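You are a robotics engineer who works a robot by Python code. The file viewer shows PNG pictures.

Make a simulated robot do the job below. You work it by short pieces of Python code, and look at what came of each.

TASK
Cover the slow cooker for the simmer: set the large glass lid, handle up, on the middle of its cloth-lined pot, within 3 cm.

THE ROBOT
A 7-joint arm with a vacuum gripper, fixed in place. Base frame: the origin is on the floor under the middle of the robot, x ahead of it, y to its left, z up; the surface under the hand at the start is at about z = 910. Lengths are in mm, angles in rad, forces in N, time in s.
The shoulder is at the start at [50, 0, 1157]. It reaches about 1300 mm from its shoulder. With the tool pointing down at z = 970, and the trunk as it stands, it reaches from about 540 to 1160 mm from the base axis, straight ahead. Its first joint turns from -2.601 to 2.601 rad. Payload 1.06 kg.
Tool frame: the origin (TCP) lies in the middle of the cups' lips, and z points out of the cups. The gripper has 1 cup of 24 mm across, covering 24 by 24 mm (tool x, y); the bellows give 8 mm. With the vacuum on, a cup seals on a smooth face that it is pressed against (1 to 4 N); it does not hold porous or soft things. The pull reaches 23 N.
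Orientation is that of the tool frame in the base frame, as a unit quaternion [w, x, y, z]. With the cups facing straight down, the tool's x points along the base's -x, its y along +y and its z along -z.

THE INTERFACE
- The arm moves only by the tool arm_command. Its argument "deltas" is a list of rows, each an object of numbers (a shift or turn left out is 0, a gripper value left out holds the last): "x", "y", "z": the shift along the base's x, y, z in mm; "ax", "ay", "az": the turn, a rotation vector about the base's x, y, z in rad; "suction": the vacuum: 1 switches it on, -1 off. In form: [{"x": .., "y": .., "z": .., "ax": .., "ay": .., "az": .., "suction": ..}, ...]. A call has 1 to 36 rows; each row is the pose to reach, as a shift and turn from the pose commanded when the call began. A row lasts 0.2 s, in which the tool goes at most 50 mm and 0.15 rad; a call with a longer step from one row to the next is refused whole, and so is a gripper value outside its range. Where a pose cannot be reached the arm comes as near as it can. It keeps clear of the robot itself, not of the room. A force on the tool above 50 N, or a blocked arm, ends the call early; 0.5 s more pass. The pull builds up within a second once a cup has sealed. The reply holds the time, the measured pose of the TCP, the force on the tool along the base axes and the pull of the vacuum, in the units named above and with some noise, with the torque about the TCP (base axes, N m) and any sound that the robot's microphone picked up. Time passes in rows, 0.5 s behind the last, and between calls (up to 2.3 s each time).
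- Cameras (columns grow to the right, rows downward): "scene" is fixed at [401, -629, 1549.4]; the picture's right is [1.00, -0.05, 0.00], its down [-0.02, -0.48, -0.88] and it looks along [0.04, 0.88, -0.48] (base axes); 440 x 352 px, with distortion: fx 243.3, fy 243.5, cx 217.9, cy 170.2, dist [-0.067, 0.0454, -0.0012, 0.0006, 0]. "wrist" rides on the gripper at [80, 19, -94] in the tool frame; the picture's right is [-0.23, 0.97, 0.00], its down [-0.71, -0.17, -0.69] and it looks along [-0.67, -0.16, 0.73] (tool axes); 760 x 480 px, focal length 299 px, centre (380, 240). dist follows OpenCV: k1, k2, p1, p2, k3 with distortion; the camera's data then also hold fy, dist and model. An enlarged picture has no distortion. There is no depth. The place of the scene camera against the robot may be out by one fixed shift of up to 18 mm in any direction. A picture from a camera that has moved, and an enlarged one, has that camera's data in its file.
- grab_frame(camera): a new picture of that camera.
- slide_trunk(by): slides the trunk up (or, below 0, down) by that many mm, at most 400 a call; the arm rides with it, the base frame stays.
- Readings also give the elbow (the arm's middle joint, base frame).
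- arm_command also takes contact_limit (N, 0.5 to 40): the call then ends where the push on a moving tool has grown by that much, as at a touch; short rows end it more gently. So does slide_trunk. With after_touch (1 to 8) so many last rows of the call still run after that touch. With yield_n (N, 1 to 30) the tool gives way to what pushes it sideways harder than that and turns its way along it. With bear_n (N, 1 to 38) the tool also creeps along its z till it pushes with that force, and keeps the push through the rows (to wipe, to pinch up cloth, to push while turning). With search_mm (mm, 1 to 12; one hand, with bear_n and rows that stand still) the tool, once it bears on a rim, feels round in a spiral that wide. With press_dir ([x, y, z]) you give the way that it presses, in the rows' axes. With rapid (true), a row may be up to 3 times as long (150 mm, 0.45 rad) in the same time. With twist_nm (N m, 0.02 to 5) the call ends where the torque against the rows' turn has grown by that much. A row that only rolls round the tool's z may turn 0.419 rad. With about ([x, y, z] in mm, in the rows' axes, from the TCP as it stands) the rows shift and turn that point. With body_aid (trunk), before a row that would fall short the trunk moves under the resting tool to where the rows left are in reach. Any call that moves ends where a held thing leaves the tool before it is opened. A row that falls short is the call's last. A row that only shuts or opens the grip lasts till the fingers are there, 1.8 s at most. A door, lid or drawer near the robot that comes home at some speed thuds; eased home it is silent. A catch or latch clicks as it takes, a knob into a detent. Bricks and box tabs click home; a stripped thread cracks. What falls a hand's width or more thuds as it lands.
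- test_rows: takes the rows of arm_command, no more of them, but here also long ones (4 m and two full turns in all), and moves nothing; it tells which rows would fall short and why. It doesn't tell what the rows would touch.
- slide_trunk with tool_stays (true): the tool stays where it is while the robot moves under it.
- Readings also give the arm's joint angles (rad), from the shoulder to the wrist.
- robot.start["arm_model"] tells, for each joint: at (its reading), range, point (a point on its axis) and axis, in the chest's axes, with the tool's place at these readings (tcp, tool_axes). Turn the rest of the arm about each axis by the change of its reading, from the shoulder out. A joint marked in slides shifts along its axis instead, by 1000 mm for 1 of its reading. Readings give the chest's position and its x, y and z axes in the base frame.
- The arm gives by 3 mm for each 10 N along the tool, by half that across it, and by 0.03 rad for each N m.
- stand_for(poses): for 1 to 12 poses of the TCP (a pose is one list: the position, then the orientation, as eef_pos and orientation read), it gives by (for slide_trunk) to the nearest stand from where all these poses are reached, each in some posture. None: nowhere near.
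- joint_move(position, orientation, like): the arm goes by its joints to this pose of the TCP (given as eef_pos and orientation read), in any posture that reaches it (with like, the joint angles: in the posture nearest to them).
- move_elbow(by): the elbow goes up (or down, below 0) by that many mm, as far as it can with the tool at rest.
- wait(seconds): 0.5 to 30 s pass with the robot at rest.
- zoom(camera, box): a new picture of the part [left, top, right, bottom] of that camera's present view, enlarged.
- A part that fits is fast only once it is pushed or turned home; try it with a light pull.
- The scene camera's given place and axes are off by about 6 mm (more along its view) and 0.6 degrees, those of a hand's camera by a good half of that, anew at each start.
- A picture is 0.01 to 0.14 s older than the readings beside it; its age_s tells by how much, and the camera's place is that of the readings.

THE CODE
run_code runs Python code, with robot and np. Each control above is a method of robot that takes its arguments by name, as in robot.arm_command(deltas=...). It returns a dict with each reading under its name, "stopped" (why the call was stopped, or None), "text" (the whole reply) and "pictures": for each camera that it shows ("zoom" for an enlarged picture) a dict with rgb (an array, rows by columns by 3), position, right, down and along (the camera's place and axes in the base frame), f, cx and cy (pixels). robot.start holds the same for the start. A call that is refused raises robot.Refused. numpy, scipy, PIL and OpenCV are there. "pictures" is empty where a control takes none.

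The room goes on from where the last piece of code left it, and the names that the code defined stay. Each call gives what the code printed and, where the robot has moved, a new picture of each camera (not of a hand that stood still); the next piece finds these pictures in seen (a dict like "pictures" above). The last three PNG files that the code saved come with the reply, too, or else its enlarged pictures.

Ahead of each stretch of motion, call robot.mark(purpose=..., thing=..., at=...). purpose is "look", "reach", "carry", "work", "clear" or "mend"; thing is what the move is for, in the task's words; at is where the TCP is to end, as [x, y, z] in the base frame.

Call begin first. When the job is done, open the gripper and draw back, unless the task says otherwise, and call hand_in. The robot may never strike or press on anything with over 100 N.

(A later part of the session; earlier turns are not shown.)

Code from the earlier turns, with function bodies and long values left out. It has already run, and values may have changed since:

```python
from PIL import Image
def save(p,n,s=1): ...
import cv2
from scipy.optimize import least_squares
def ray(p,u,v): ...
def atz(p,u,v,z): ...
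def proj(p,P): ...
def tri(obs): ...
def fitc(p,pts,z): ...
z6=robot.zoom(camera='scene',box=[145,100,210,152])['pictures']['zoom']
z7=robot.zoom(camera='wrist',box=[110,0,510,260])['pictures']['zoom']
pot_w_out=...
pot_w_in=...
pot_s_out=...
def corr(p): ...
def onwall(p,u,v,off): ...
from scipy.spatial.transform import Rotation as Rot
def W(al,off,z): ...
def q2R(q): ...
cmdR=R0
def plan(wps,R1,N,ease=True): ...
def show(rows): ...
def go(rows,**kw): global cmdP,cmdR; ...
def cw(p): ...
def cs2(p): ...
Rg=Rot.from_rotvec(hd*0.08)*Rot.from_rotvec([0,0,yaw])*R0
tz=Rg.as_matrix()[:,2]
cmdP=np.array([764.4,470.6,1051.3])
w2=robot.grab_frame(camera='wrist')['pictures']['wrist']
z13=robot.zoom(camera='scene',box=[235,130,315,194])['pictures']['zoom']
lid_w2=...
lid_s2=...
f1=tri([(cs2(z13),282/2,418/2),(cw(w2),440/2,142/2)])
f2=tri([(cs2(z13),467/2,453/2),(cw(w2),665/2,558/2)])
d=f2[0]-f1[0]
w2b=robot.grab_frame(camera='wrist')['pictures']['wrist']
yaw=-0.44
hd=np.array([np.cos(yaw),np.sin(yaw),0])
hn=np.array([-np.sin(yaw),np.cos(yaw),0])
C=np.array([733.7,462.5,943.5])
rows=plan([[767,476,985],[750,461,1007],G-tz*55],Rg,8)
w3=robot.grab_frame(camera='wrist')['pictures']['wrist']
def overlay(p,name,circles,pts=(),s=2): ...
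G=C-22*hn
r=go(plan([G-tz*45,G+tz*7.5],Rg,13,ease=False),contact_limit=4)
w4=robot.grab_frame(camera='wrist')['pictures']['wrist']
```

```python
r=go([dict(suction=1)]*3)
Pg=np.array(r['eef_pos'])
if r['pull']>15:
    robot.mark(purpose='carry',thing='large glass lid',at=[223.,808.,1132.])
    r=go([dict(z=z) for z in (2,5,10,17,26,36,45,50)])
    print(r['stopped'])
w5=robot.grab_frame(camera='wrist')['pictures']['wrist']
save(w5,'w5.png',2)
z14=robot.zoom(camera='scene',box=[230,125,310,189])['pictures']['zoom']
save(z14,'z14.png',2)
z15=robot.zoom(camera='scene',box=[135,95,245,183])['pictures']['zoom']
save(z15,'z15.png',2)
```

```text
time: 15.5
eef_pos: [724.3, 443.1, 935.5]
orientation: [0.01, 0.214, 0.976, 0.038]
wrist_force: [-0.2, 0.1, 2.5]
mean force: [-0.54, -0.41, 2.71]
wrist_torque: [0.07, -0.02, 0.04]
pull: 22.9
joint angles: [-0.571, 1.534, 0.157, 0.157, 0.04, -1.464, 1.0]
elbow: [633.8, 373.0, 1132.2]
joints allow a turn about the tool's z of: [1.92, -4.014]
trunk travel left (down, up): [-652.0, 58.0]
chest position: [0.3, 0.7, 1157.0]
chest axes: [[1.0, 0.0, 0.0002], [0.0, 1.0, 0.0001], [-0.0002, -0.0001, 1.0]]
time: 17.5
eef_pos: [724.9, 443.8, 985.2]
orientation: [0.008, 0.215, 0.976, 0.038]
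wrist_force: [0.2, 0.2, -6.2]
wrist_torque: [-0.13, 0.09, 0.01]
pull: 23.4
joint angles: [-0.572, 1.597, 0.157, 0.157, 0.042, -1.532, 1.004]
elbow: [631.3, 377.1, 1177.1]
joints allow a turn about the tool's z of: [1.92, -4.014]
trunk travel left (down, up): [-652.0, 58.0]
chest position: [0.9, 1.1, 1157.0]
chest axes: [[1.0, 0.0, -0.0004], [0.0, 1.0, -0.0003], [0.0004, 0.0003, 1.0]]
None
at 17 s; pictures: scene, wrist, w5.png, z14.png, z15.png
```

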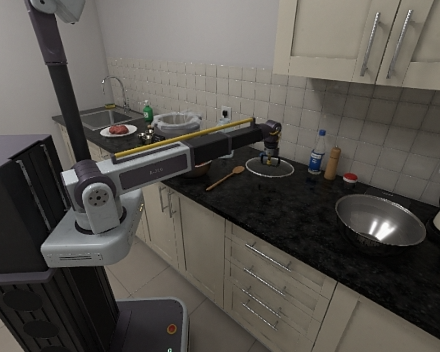

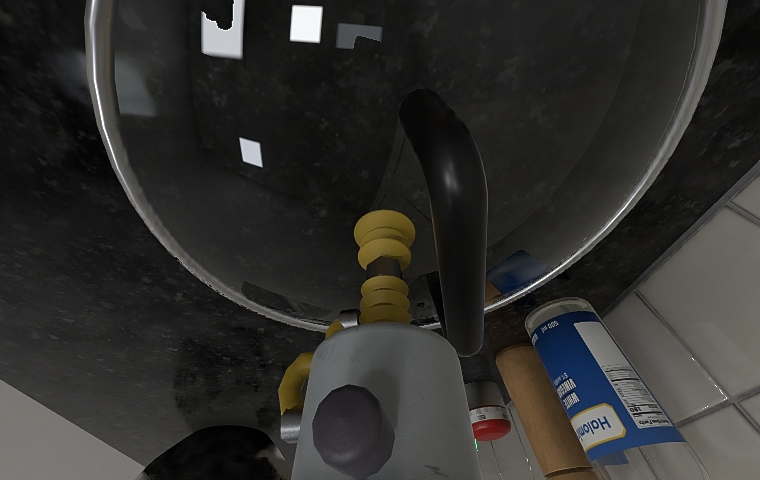

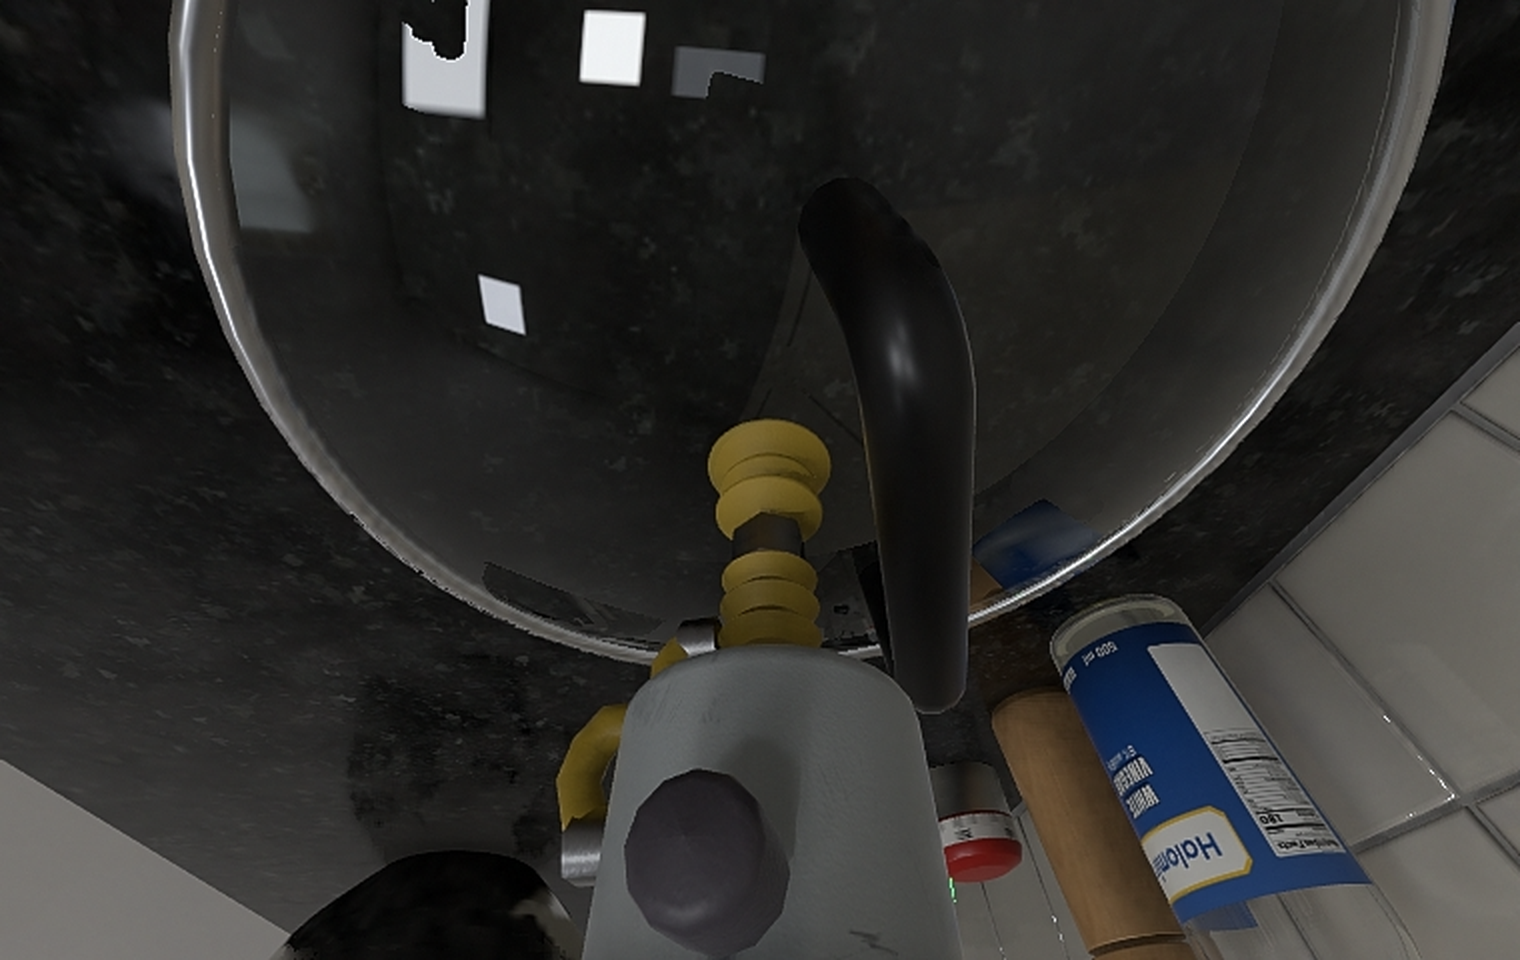

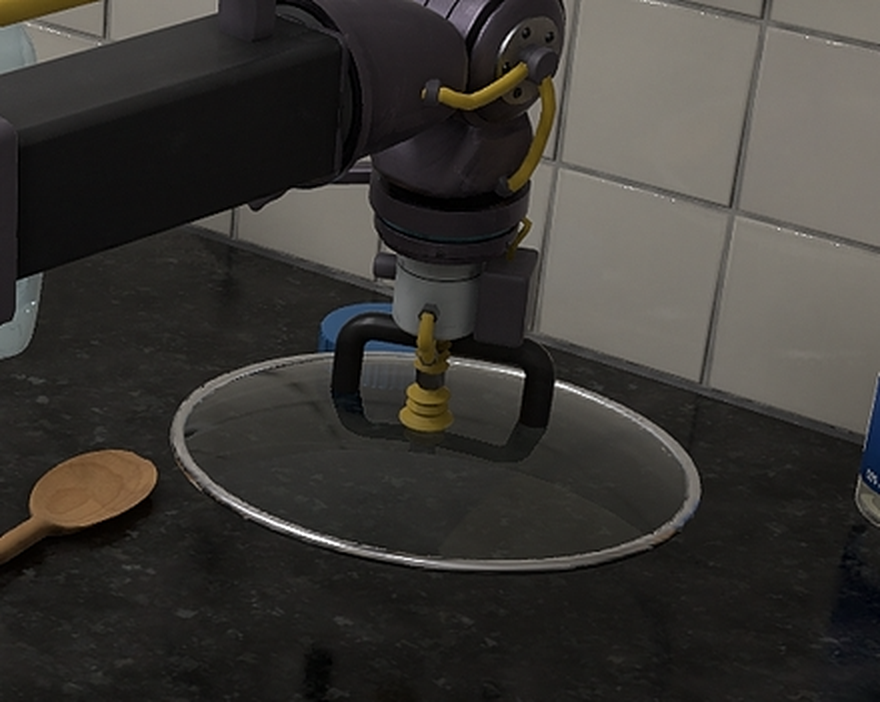

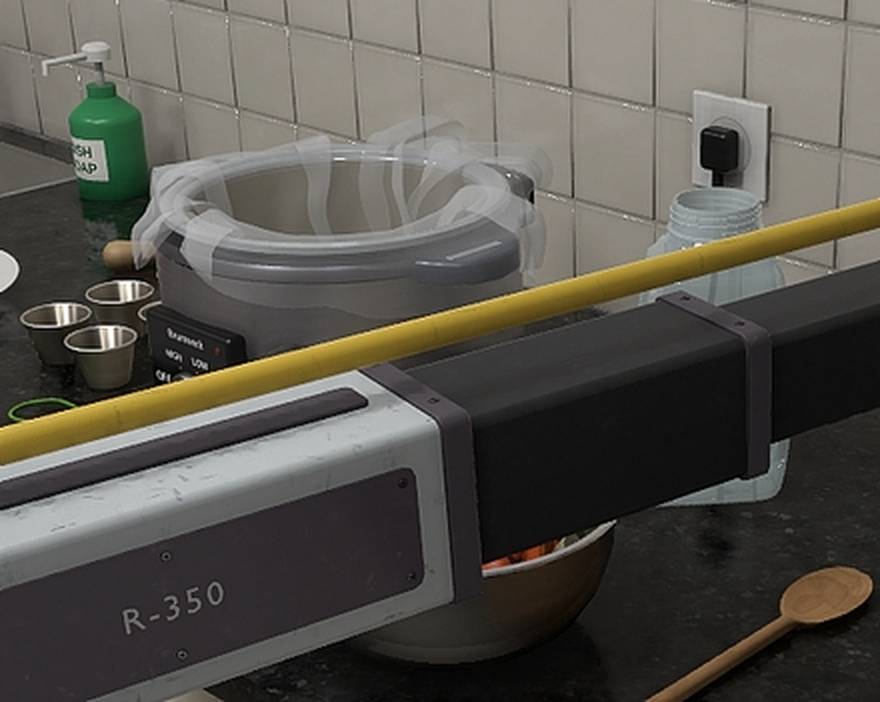

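```python
def fit3(obs,c0,rad=121.):
    def res(x):
        nn=np.array([x[3],x[4],1.]);nn/=np.linalg.norm(nn);o=[]
        for p,pts in obs:
            for u,v in pts:
                d=ray(p,u,v);X=p['position']+d*((x[:3]-p['position'])@nn)/(d@nn);o.append(np.linalg.norm(X-x[:3])-rad)
        return o
    s=least_squares(res,[*c0,0,0]);return s.x.round(3),np.std(s.fun).round(2)
h=lambda L,s=2:[(u/s,v/s) for u,v in L]
l4=h([(217,20),(218,120),(238,250),(280,360),(345,460),(430,540),(530,603),(640,648),(990,630),(1100,582),(1200,515),(1300,420),(1380,315),(1445,190),(1492,40)])
l5=h([(198,20),(198,130),(220,270),(272,390),(350,495),(440,568),(540,622),(640,653),(990,607),(1090,555),(1190,483),(1280,385),(1355,265),(1405,140),(1432,20)])
s5=h([(177,440),(195,400),(250,370),(310,358),(570,388),(640,420),(685,460),(692,495),(660,536),(590,558),(500,566),(400,559),(300,535),(220,495)])
print(fit3([(cw(w4),l4)],[733,462,917]))
print(fit3([(cw(w5),l5)],[733,462,965]))
print(fit3([(cs2(z13),lid_s2)],[733,462,917],119.5))
print(fit3([(cs2(z14),s5)],[733,462,965],119.5))
print(fit3([(cs2(z14),s5),(cw(w5),l5)],[733,462,965]))
for z in (1104,1108,1112,1116):
    print(z,fitc(cw(z7),pot_w_out,z),fitc(cs2(z6),pot_s_out,z),fitc(corr(z6),pot_s_out,z),fitc(cw(z7),pot_w_in,z-10))
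```

```text
(array([ 7.30023e+02,  4.60038e+02,  9.17306e+02, -2.70000e-02,
       -2.00000e-02]), np.float64(0.53))
(array([7.33384e+02, 4.57713e+02, 9.63918e+02, 4.20000e-02, 2.50000e-02]), np.float64(0.58))
(array([ 7.35000e+02,  4.64732e+02,  9.16090e+02,  3.00000e-03,
       -1.00000e-03]), np.float64(0.69))
(array([7.33823e+02, 4.62613e+02, 9.62277e+02, 3.20000e-02, 5.30000e-02]), np.float64(0.5))
(array([7.33018e+02, 4.61506e+02, 9.63148e+02, 3.40000e-02, 5.90000e-02]), np.float64(1.24))
1104 (array([237.1, 822.7, 138. ]), np.float64(1.6)) (array([230.7, 844.4, 141.2]), np.float64(4.2)) (array([225.8, 856.2, 142.3]), np.float64(4.2)) (array([236.4, 820.5, 120.8]), np.float64(0.9))
1108 (array([235.4, 824.2, 136.1]), np.float64(1.6)) (array([232.4, 830.8, 139.9]), np.float64(4.2)) (array([227.5, 842.7, 141. ]), np.float64(4.2)) (array([234.8, 822. , 119.2]), np.float64(0.9))
1112 (array([233.8, 825.8, 134.3]), np.float64(1.5)) (array([234.1, 817.3, 138.6]), np.float64(4.1)) (array([229.1, 829.1, 139.7]), np.float64(4.2)) (array([233.2, 823.5, 117.7]), np.float64(0.9))
1116 (array([232.1, 827.3, 132.5]), np.float64(1.5)) (array([235.8, 803.8, 137.3]), np.float64(4.1)) (array([230.8, 815.6, 138.4]), np.float64(4.1)) (array([231.5, 825. , 116.1]), np.float64(0.9))
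at 17 s; pictures: none, as the robot has not moved
```

```python
Rp=Rot.from_rotvec(hd*0.062)*Rg
POT=np.array([233.5,825,1110.])
T=np.array([224.8,806.5,1180.])
rows=plan([W(925,300,1050),W(810,385,1142),W(660,428,1190),W(480,408,1195),T],Rp,28)
show(rows)
tr=robot.test_rows(deltas=rows)['text'];print(tr)
if 'every row is in reach' in tr:
    robot.mark(purpose='carry',thing='large glass lid',at=[224.8,806.5,1128.])
    r=go(rows);print(r['stopped'])
w6=robot.grab_frame(camera='wrist')['pictures']['wrist']
overlay(cw(w6),'w6.png',[(POT,135,(255,0,0))],[POT])
z16=robot.zoom(camera='scene',box=[140,85,215,145])['pictures']['zoom']
save(z16,'z16.png',3)
```

```text
[722. 443. 990.] al 956 off 271 step 4 jug 352
[718. 443. 997.] al 952 off 274 step 9 jug 349
[ 711.  444. 1008.] al 947 off 279 step 13 jug 344
[ 701.  444. 1023.] al 940 off 285 step 17 jug 338
[ 688.  445. 1040.] al 931 off 294 step 22 jug 331
[ 671.  446. 1060.] al 918 off 306 step 26 jug 321
[ 648.  447. 1080.] al 901 off 320 step 30 jug 309
[ 620.  450. 1100.] al 879 off 339 step 35 jug 295
[ 590.  455. 1117.] al 854 off 357 step 35 jug 281
[ 558.  462. 1133.] al 827 off 374 step 36 jug 267
[ 527.  471. 1147.] al 799 off 390 step 36 jug 255
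[ 496.  483. 1160.] al 768 off 403 step 35 jug 243
[ 466.  498. 1171.] al 737 off 414 step 35 jug 232
[ 438.  516. 1181.] al 704 off 422 step 35 jug 222
[ 411.  536. 1188.] al 670 off 427 step 35 jug 214
[ 385.  559. 1193.] al 636 off 428 step 35 jug 209
[ 361.  584. 1197.] al 601 off 428 step 35 jug 206
[ 339.  611. 1198.] al 566 off 424 step 35 jug 207
[ 319.  640. 1198.] al 532 off 419 step 35 jug 211
[ 299.  669. 1196.] al 497 off 412 step 35 jug 220
[ 281.  699. 1194.] al 463 off 403 step 35 jug 232
[ 266.  726. 1191.] al 434 off 395 step 31 jug 246
[ 254.  749. 1188.] al 409 off 388 step 26 jug 259
[ 244.  768. 1185.] al 388 off 381 step 22 jug 271
[ 236.  783. 1183.] al 372 off 376 step 17 jug 282
[ 231.  795. 1182.] al 360 off 372 step 13 jug 290
[ 227.  803. 1181.] al 352 off 369 step 9 jug 296
[ 225.  806. 1180.] al 347 off 368 step 4 jug 299
every row is in reach
time: 23.8
eef_pos: [224.3, 806.7, 1177.5]
orientation: [0.016, 0.213, 0.974, 0.068]
wrist_force: [0.1, 0.3, -6.9]
wrist_torque: [-0.07, 0.01, -0.01]
pull: 22.6
joint angles: [-1.367, 1.831, 0.173, 0.173, -0.035, -1.695, 1.791]
elbow: [190.6, 688.5, 1344.0]
joints allow a turn about the tool's z of: [1.222, -4.712]
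trunk travel left (down, up): [-652.0, 58.0]
chest position: [0.6, 1.4, 1157.0]
chest axes: [[1.0, 0.0, -0.0001], [0.0, 1.0, -0.0006], [0.0001, 0.0006, 1.0]]
None
at 24 s; pictures: scene, wrist, w6.png, z16.png
```

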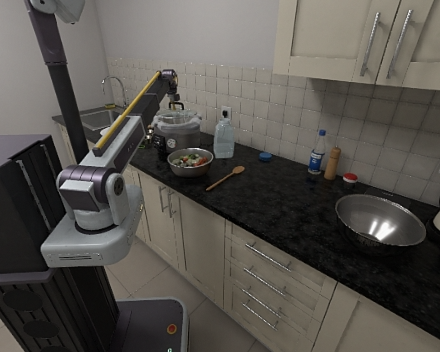

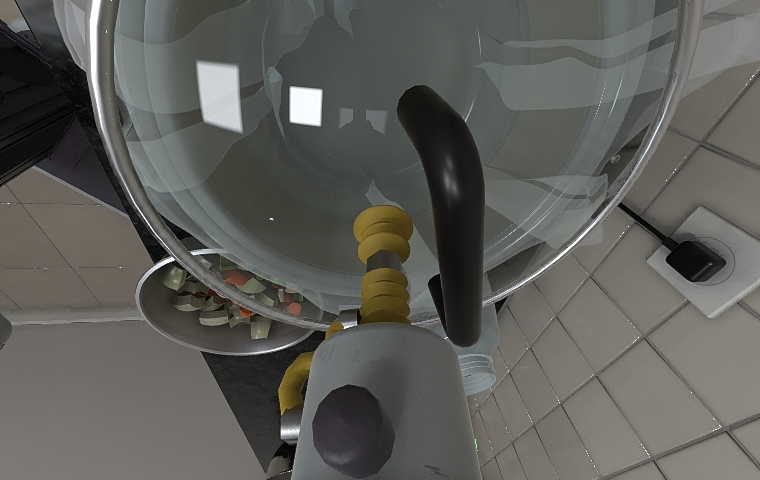

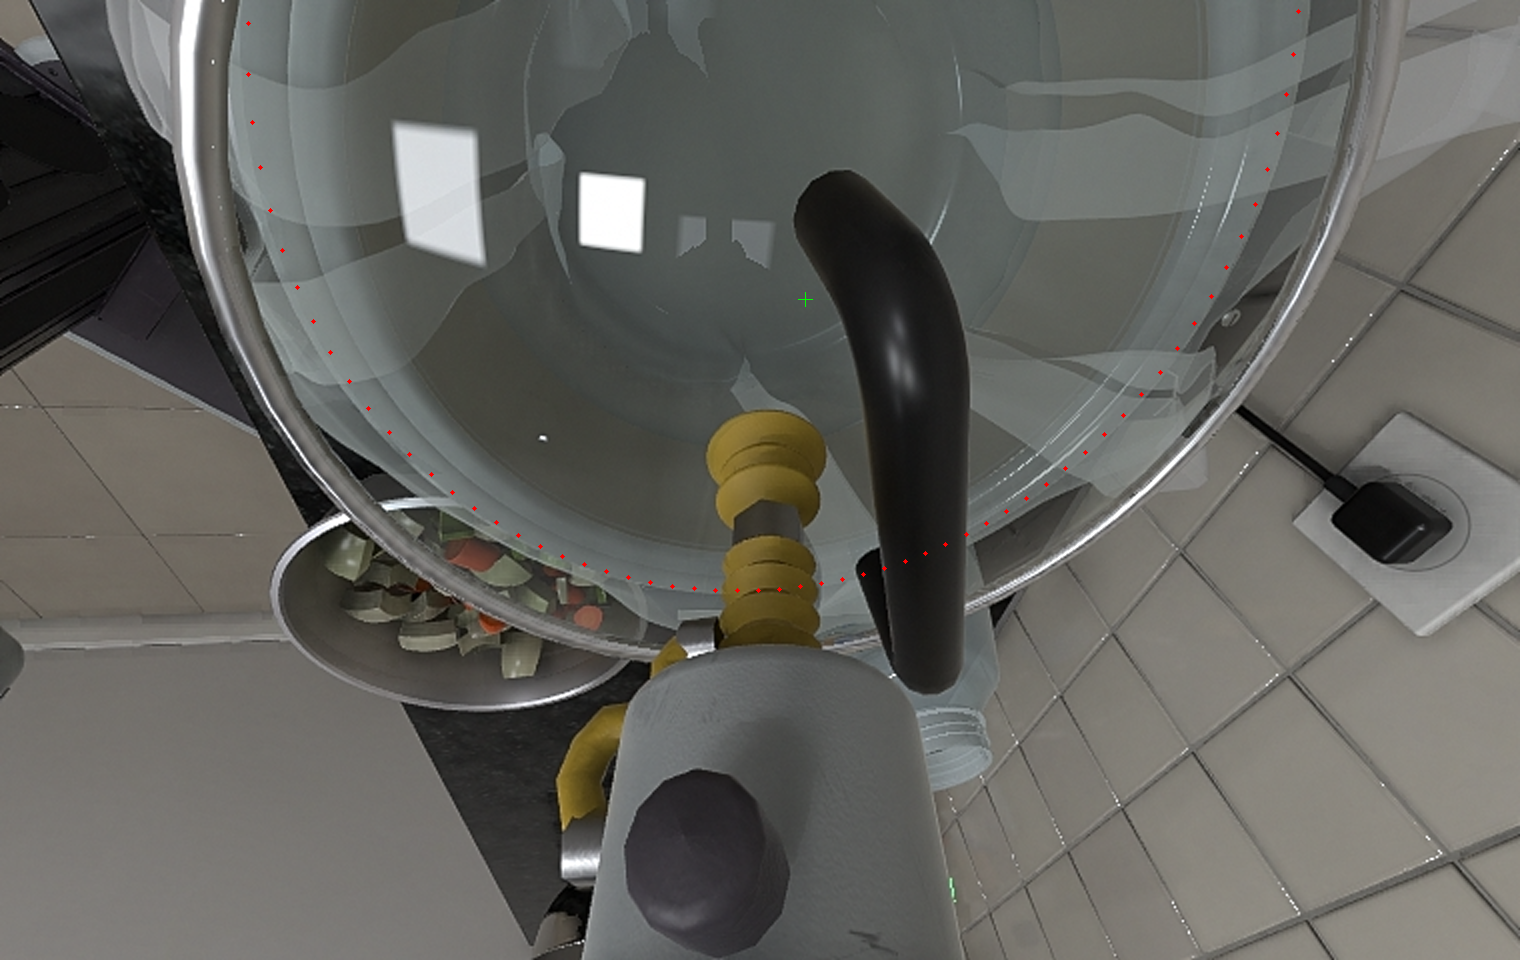

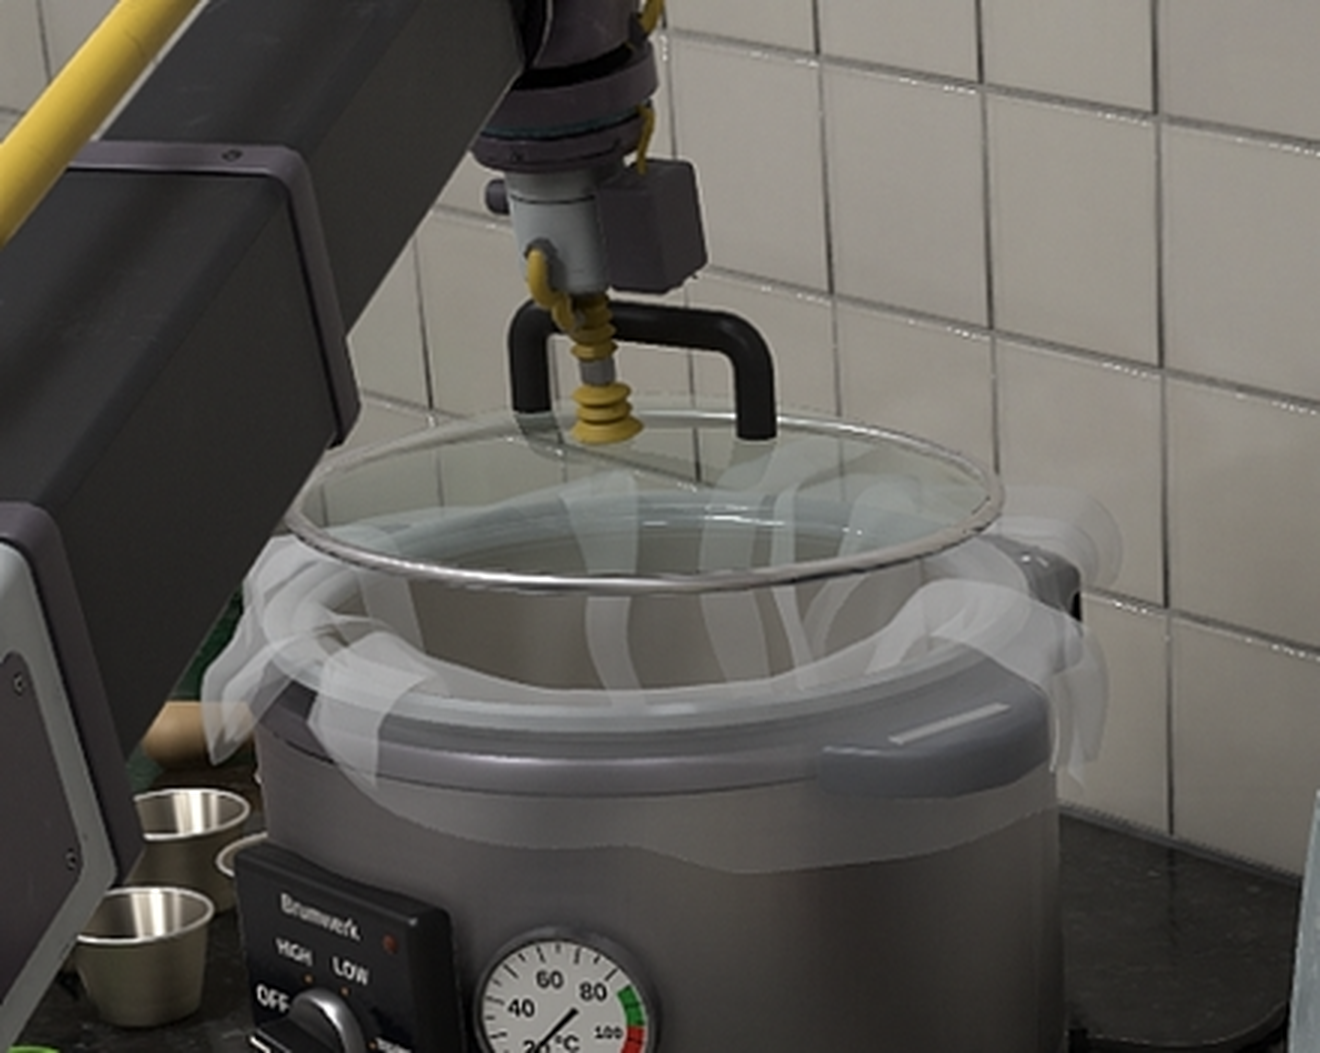

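```python
l6=h([(208,20),(202,130),(224,270),(278,395),(355,497),(440,568),(540,622),(640,652),(990,594),(1090,535),(1190,455),(1270,355),(1330,245),(1368,130),(1386,20)])
p6=h([(246,30),(248,110),(268,230),(320,350),(390,440),(470,510),(560,558),(660,586),(1000,520),(1080,465),(1170,372),(1245,250),(1290,110),(1303,20)])
p6i=h([(346,30),(352,170),(385,290),(440,390),(520,475),(600,523),(700,550),(1000,460),(1080,385),(1160,265),(1200,120),(1206,20)])
s6=h([(291,510),(325,468),(400,440),(480,423),(700,414),(820,424),(920,447),(980,478),(993,508),(950,542),(850,568),(750,580),(620,585),(500,579),(400,565),(325,540)],3)
print('lid w',fit3([(cw(w6),l6)],[233,825,1155]))
print('lid s',fit3([(cs2(z16),s6)],[233,825,1155],119.5),fit3([(corr(z16),s6)],[233,825,1155],119.5))
print('lid both',fit3([(cs2(z16),s6),(cw(w6),l6)],[233,825,1155]))
for z in (1104,1108,1112): print(z,fitc(cw(w6),p6,z),fitc(cw(w6),p6i,z-10))
print('pot 3d',fit3([(cw(w6),p6)],[233,825,1110],136))
print(proj(cs2(z16),np.array(r['eef_pos']))*3)
f1=tri([(cs2(z16),531/3,408/3),(cw(w6),838/2,215/2)]);f2=tri([(cs2(z16),757/3,435/3),(cw(w6),885/2,565/2)]);print(f1,f2,(f1[0]+f2[0])/2)
```

```text
lid w (array([ 2.328000e+02,  8.226560e+02,  1.152401e+03,  1.900000e-02,
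       -0.000000e+00]), np.float64(0.78))
lid s (array([2.372270e+02, 8.225870e+02, 1.148459e+03, 3.300000e-02,
       2.100000e-02]), np.float64(1.18)) (array([2.337270e+02, 8.225870e+02, 1.151959e+03, 3.300000e-02,
       2.100000e-02]), np.float64(1.18))
lid both (array([2.374480e+02, 8.224340e+02, 1.148948e+03, 2.700000e-02,
       2.300000e-02]), np.float64(3.09))
1104 (array([237.6, 824.5, 142. ]), np.float64(0.8)) (array([235.7, 824.5, 123.8]), np.float64(1.2))
1108 (array([235.6, 824.9, 138.6]), np.float64(0.7)) (array([233.8, 824.9, 121.1]), np.float64(1.2))
1112 (array([233.5, 825.4, 135.3]), np.float64(0.7)) (array([231.9, 825.4, 118.3]), np.float64(1.2))
pot 3d (array([ 2.369660e+02,  8.192510e+02,  1.111033e+03,  1.800000e-02,
       -4.600000e-02]), np.float64(0.21))
[[596.74895291 421.76899827]]
(array([ 195.35457386,  845.59529834, 1171.9817004 ]), [1.8, 1.8]) (array([ 278.46092156,  804.53000587, 1172.92812212]), [0.1, 0.1]) [ 236.90774771  825.06265211 1172.45491126]
at 24 s; pictures: none, as the robot has not moved
```

```python
zs=list(np.arange(5,26,5))+list(np.arange(28,41,3))+list(np.arange(42,58,2))
rows=[]
for z in zs:
    u=min(1,z/25)
    rows.append(dict(x=-1.0*u,y=1.0*u,z=-float(z),ax=0.018*u,ay=-0.025*u))
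robot.mark(purpose='carry',thing='large glass lid',at=[223.8,807.5,1130.])
r=go(rows,contact_limit=6.5);print(r['stopped'])
w7=robot.grab_frame(camera='wrist')['pictures']['wrist']
overlay(cw(w7),'w7.png',[(POT,135,(255,0,0))],[POT])
z17=robot.zoom(camera='scene',box=[140,85,215,145])['pictures']['zoom']
save(z17,'z17.png',3)
```

```text
time: 26.4
eef_pos: [223.4, 807.3, 1147.0]
orientation: [0.026, 0.212, 0.974, 0.08]
wrist_force: [-0.4, -1.0, -3.0]
wrist_torque: [-0.06, 0.11, -0.01]
pull: 22.5
joint angles: [-1.372, 1.794, 0.168, 0.168, -0.054, -1.634, 1.794]
elbow: [187.2, 684.5, 1312.5]
joints allow a turn about the tool's z of: [1.222, -4.712]
trunk travel left (down, up): [-653.0, 57.0]
chest position: [0.6, 1.1, 1156.9]
chest axes: [[1.0, 0.0, -0.0001], [0.0, 1.0, -0.0003], [0.0001, 0.0003, 1.0]]
stopped in row 11: the force on the tool changed by as much as was asked; the commanded pose now lies on the row's line, as far along as the tool got
stopped in row 11: the force on the tool changed by as much as was asked; the commanded pose now lies on the row's line, as far along as the tool got
at 27 s; pictures: scene, wrist, w7.png, z17.png
```

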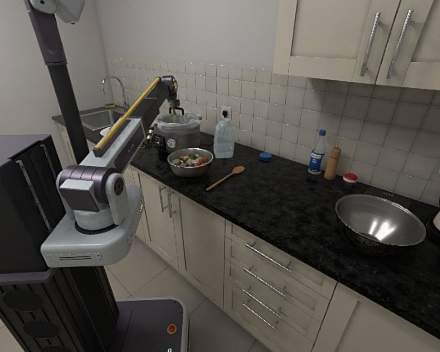

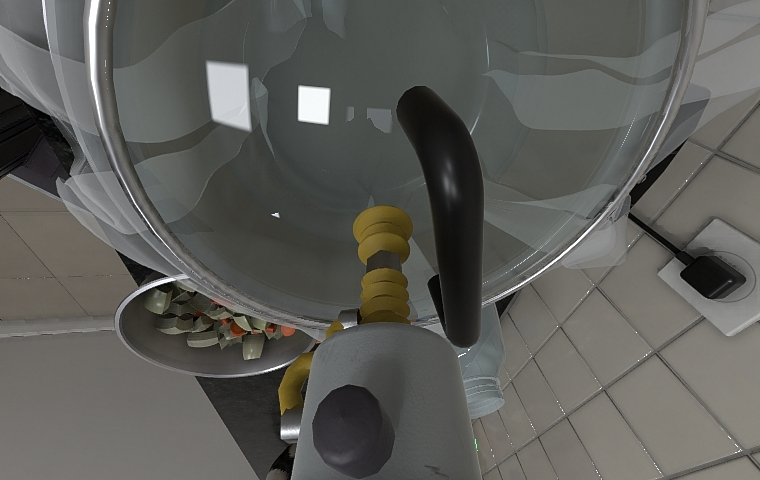

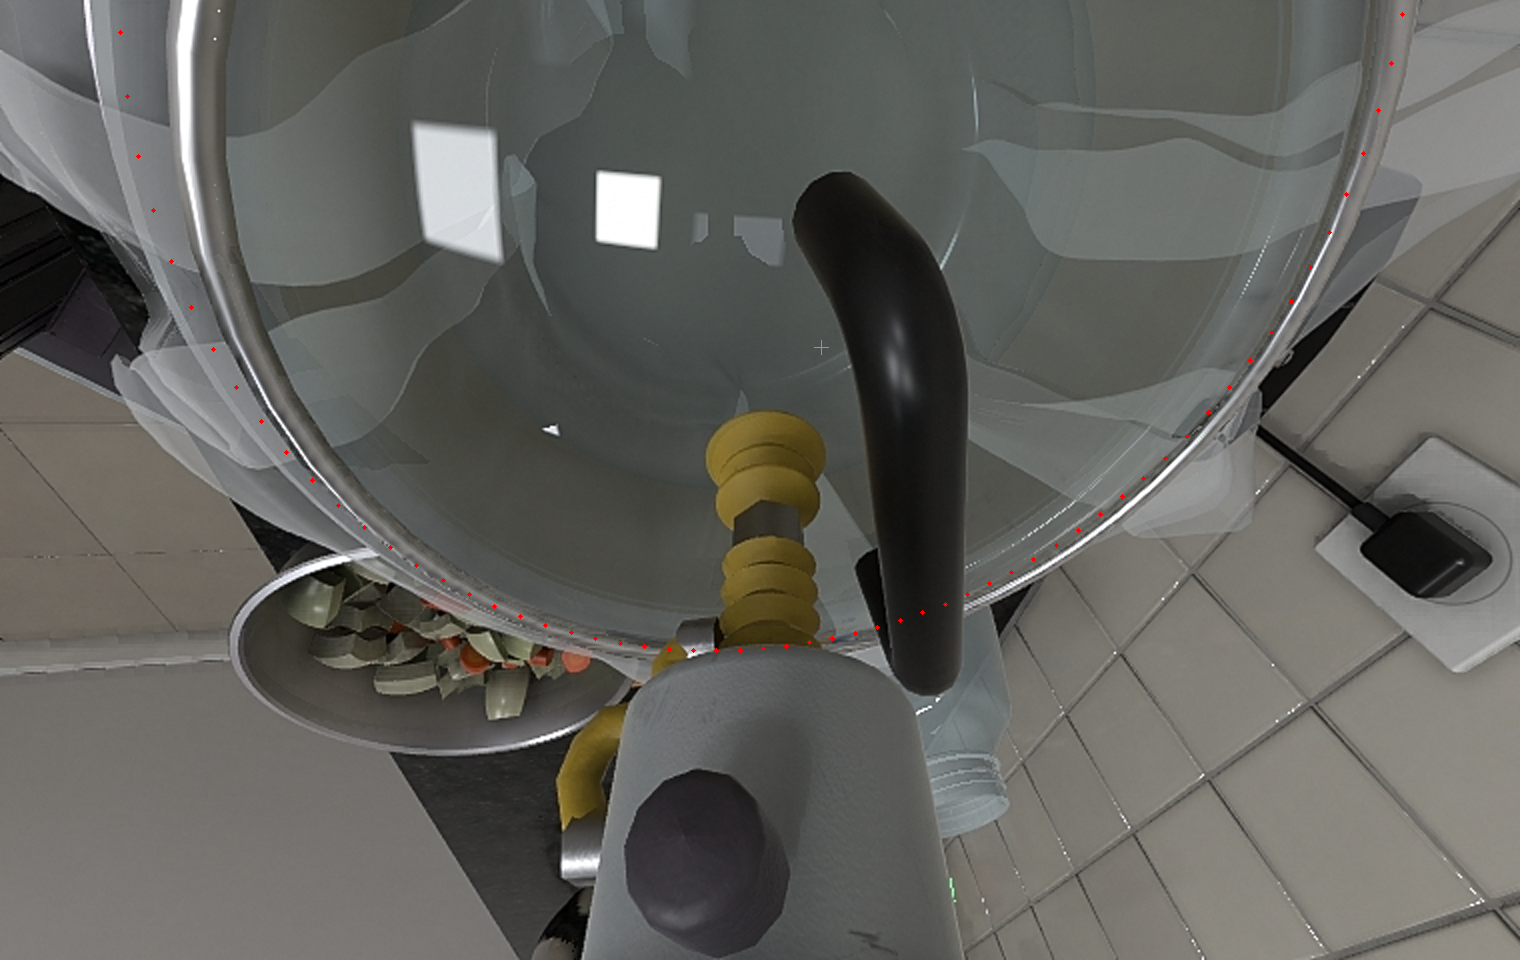

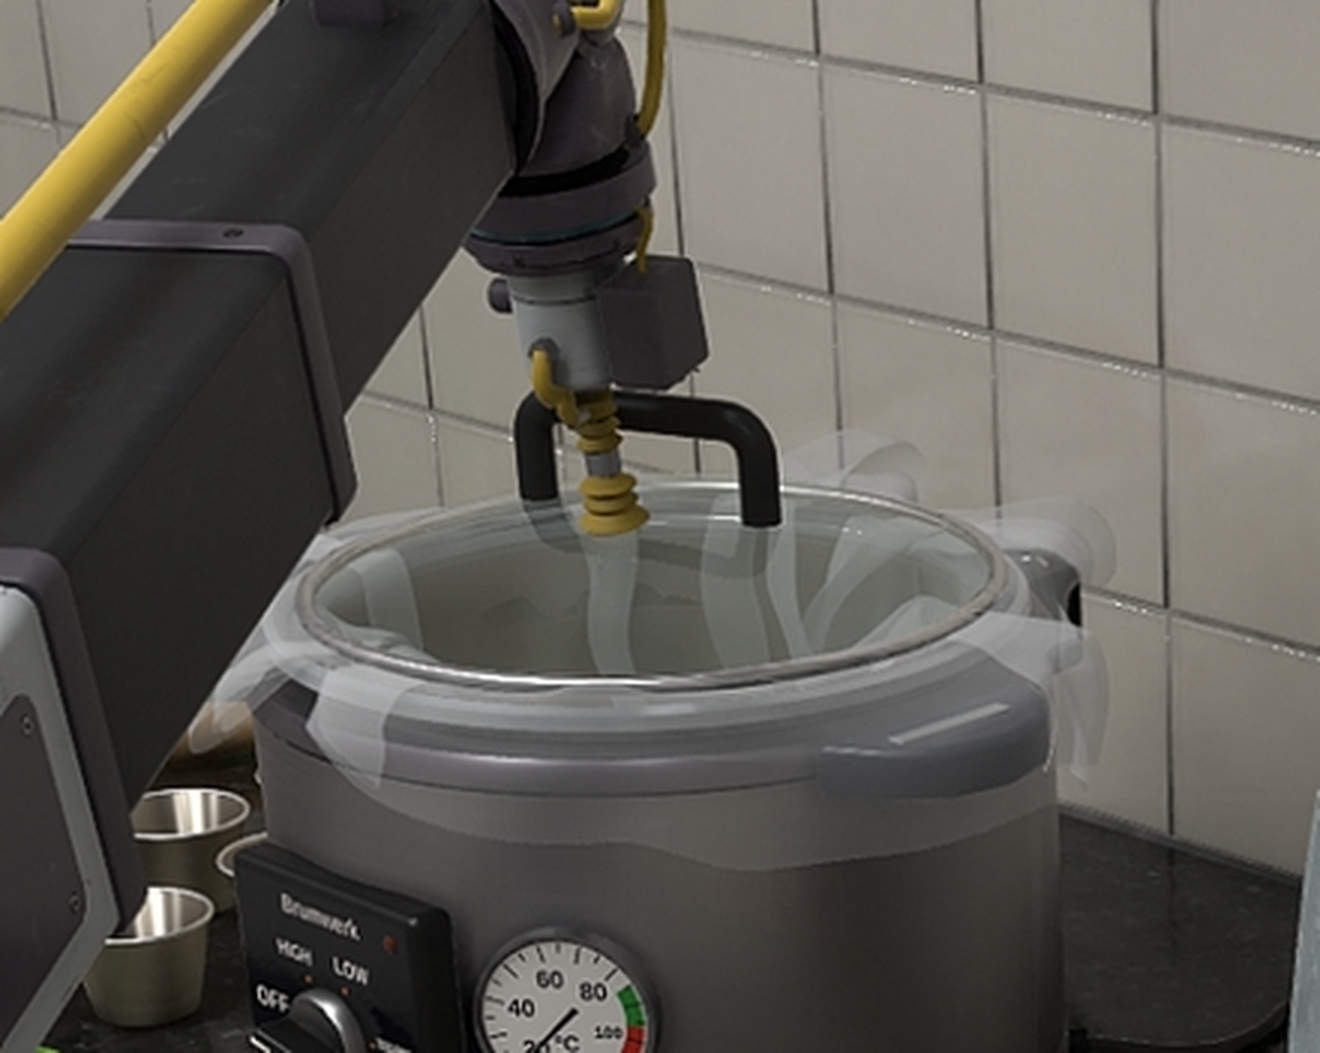

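```python
rows=[dict(z=-float(z)) for z in (1.5,3,4.5,6,7.5,9,9,9)]
r=go(rows,contact_limit=10);print(r['stopped'])
w8=robot.grab_frame(camera='wrist')['pictures']['wrist']
overlay(cw(w8),'w8.png',[(POT,135,(255,0,0))],[POT])
z18=robot.zoom(camera='scene',box=[140,85,215,145])['pictures']['zoom']
save(z18,'z18.png',3)
```

```text
time: 28.4
eef_pos: [223.9, 807.6, 1146.7]
orientation: [0.026, 0.212, 0.974, 0.08]
wrist_force: [0.9, 0.0, -3.0]
wrist_torque: [-0.08, 0.1, 0.01]
pull: 23.3
joint angles: [-1.372, 1.792, 0.168, 0.168, -0.054, -1.634, 1.794]
elbow: [187.2, 684.5, 1312.5]
joints allow a turn about the tool's z of: [1.222, -4.712]
trunk travel left (down, up): [-653.0, 57.0]
chest position: [0.6, 1.2, 1156.9]
chest axes: [[1.0, 0.0, -0.0001], [0.0, 1.0, -0.0003], [0.0001, 0.0003, 1.0]]
stopped in row 5: the force on the tool changed by as much as was asked; the commanded pose now lies on the row's line, as far along as the tool got
stopped in row 5: the force on the tool changed by as much as was asked; the commanded pose now lies on the row's line, as far along as the tool got
at 29 s; pictures: scene, wrist, w8.png, z18.png
```

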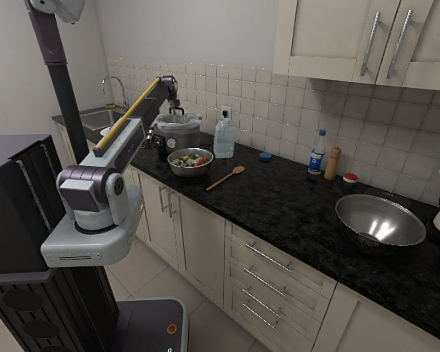

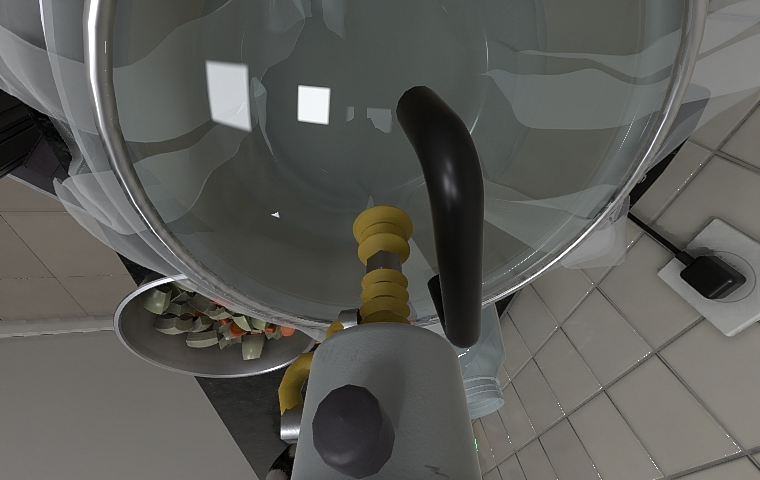

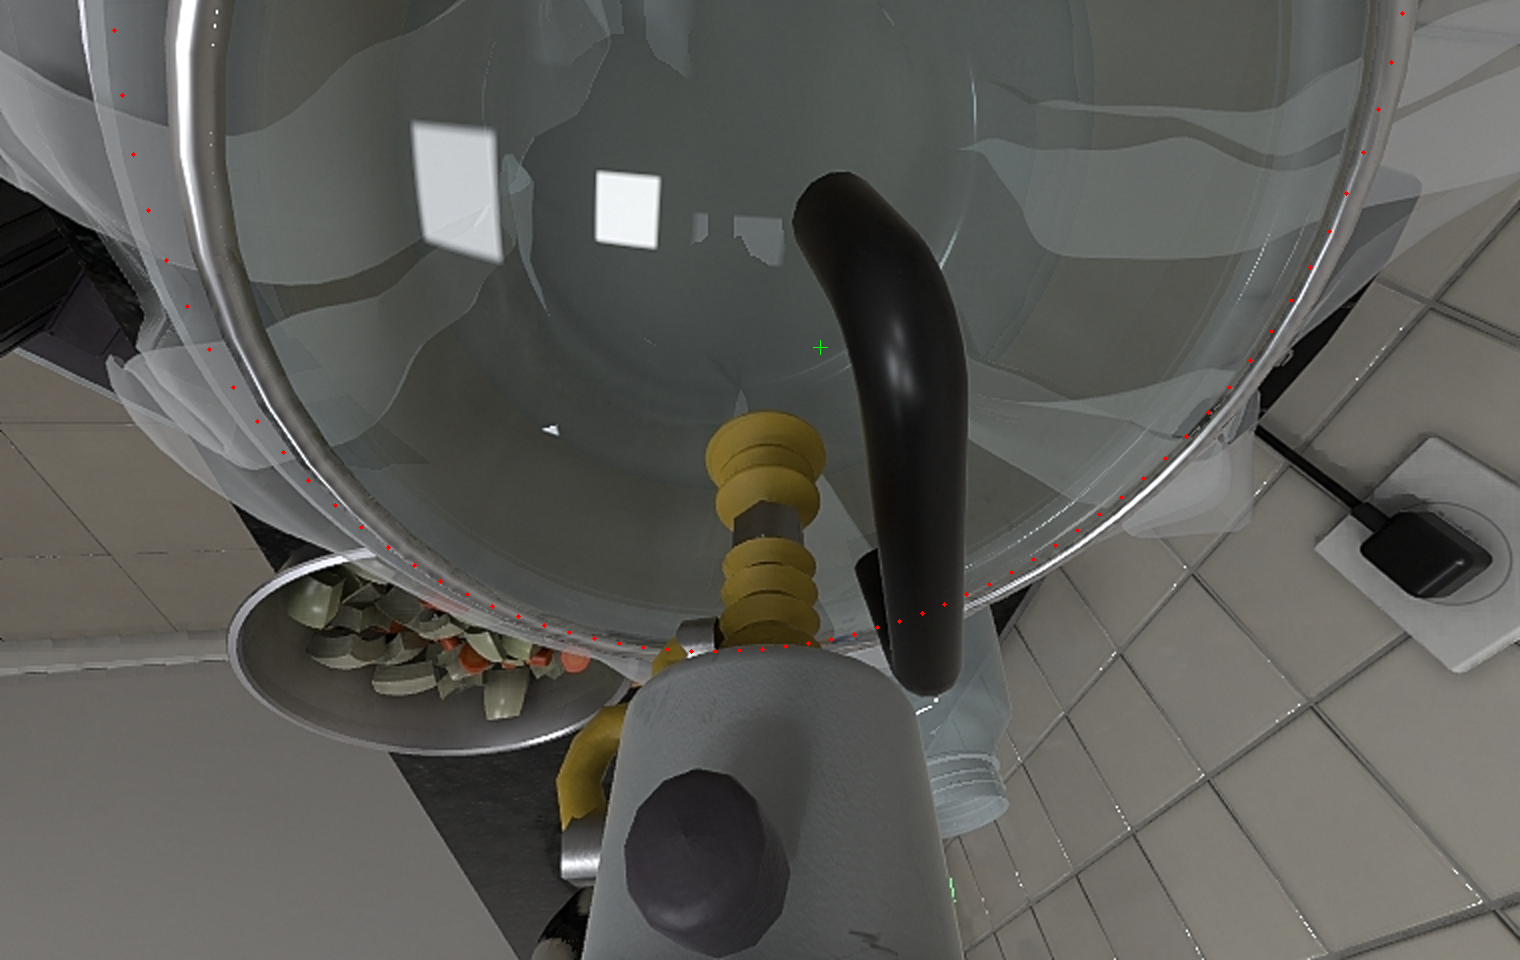

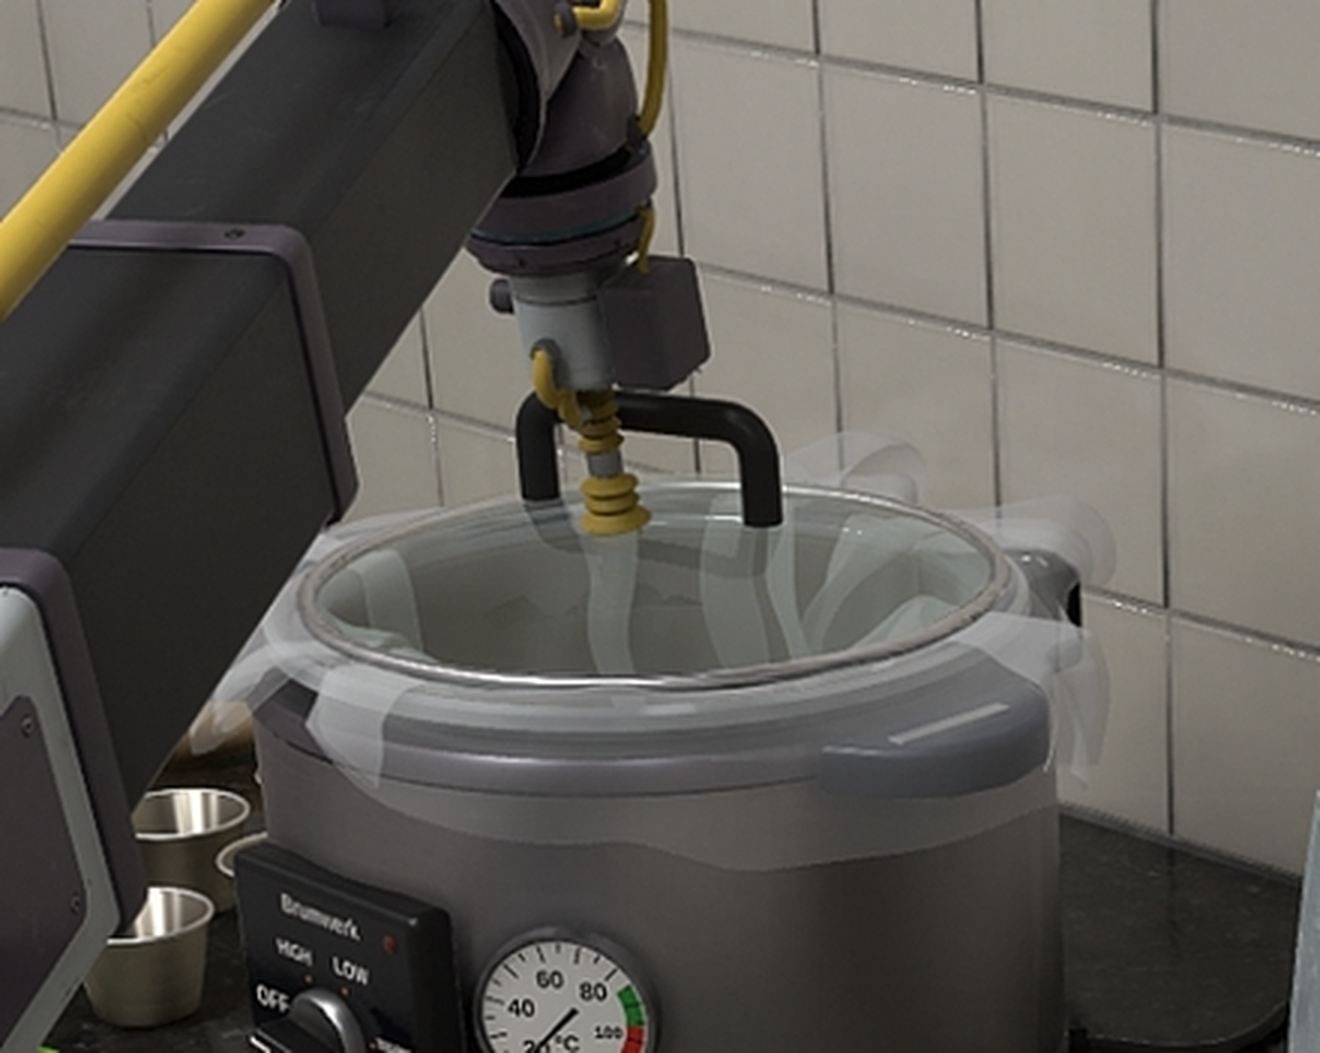

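```python
tz=cmdR.as_matrix()[:,2]
E=cmdP-tz*70+np.array([-8,-12,75.])
robot.mark(purpose='clear',thing='large glass lid',at=[float(x) for x in E])
r=go([dict(z=-1.5),dict(z=-1.5,suction=-1),dict(z=-1.5,suction=-1)])
if r['pull']<2:
    r=go(plan([cmdP-tz*35,cmdP-tz*70,E],cmdR,9))
w9=robot.grab_frame(camera='wrist')['pictures']['wrist']
overlay(cw(w9),'w9.png',[(POT,135,(255,0,0))],[POT+[0,0,68]])
z19=robot.zoom(camera='scene',box=[140,95,215,155])['pictures']['zoom']
save(z19,'z19.png',3)
s1=robot.grab_frame(camera='scene')['pictures']['scene']
save(s1,'s1.png',3)
```

```text
time: 30.0
eef_pos: [222.9, 806.7, 1145.0]
orientation: [0.026, 0.212, 0.974, 0.08]
wrist_force: [0.1, -0.2, 1.2]
mean force: [-0.12, 0.26, 0.5]
wrist_torque: [0.0, -0.05, 0.03]
pull: 0.1
joint angles: [-1.372, 1.791, 0.168, 0.168, -0.054, -1.632, 1.794]
elbow: [185.8, 687.1, 1312.0]
joints allow a turn about the tool's z of: [1.222, -4.712]
trunk travel left (down, up): [-653.0, 57.0]
chest position: [0.5, 1.0, 1157.0]
chest axes: [[1.0, 0.0001, 0.0], [-0.0001, 1.0, -0.0002], [0.0, 0.0002, 1.0]]
time: 32.5
eef_pos: [210.2, 784.4, 1290.1]
orientation: [0.026, 0.212, 0.974, 0.08]
wrist_force: [0.7, 0.2, 0.1]
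wrist_torque: [-0.01, -0.01, 0.02]
pull: 0.0
joint angles: [-1.384, 1.967, 0.178, 0.178, -0.058, -1.808, 1.796]
elbow: [175.3, 665.8, 1440.2]
joints allow a turn about the tool's z of: [1.222, -4.712]
trunk travel left (down, up): [-653.0, 57.0]
chest position: [0.6, 1.0, 1157.0]
chest axes: [[1.0, 0.0, -0.0001], [0.0, 1.0, -0.0002], [0.0001, 0.0002, 1.0]]
at 33 s; pictures: scene, wrist, w9.png, z19.png, s1.png
```

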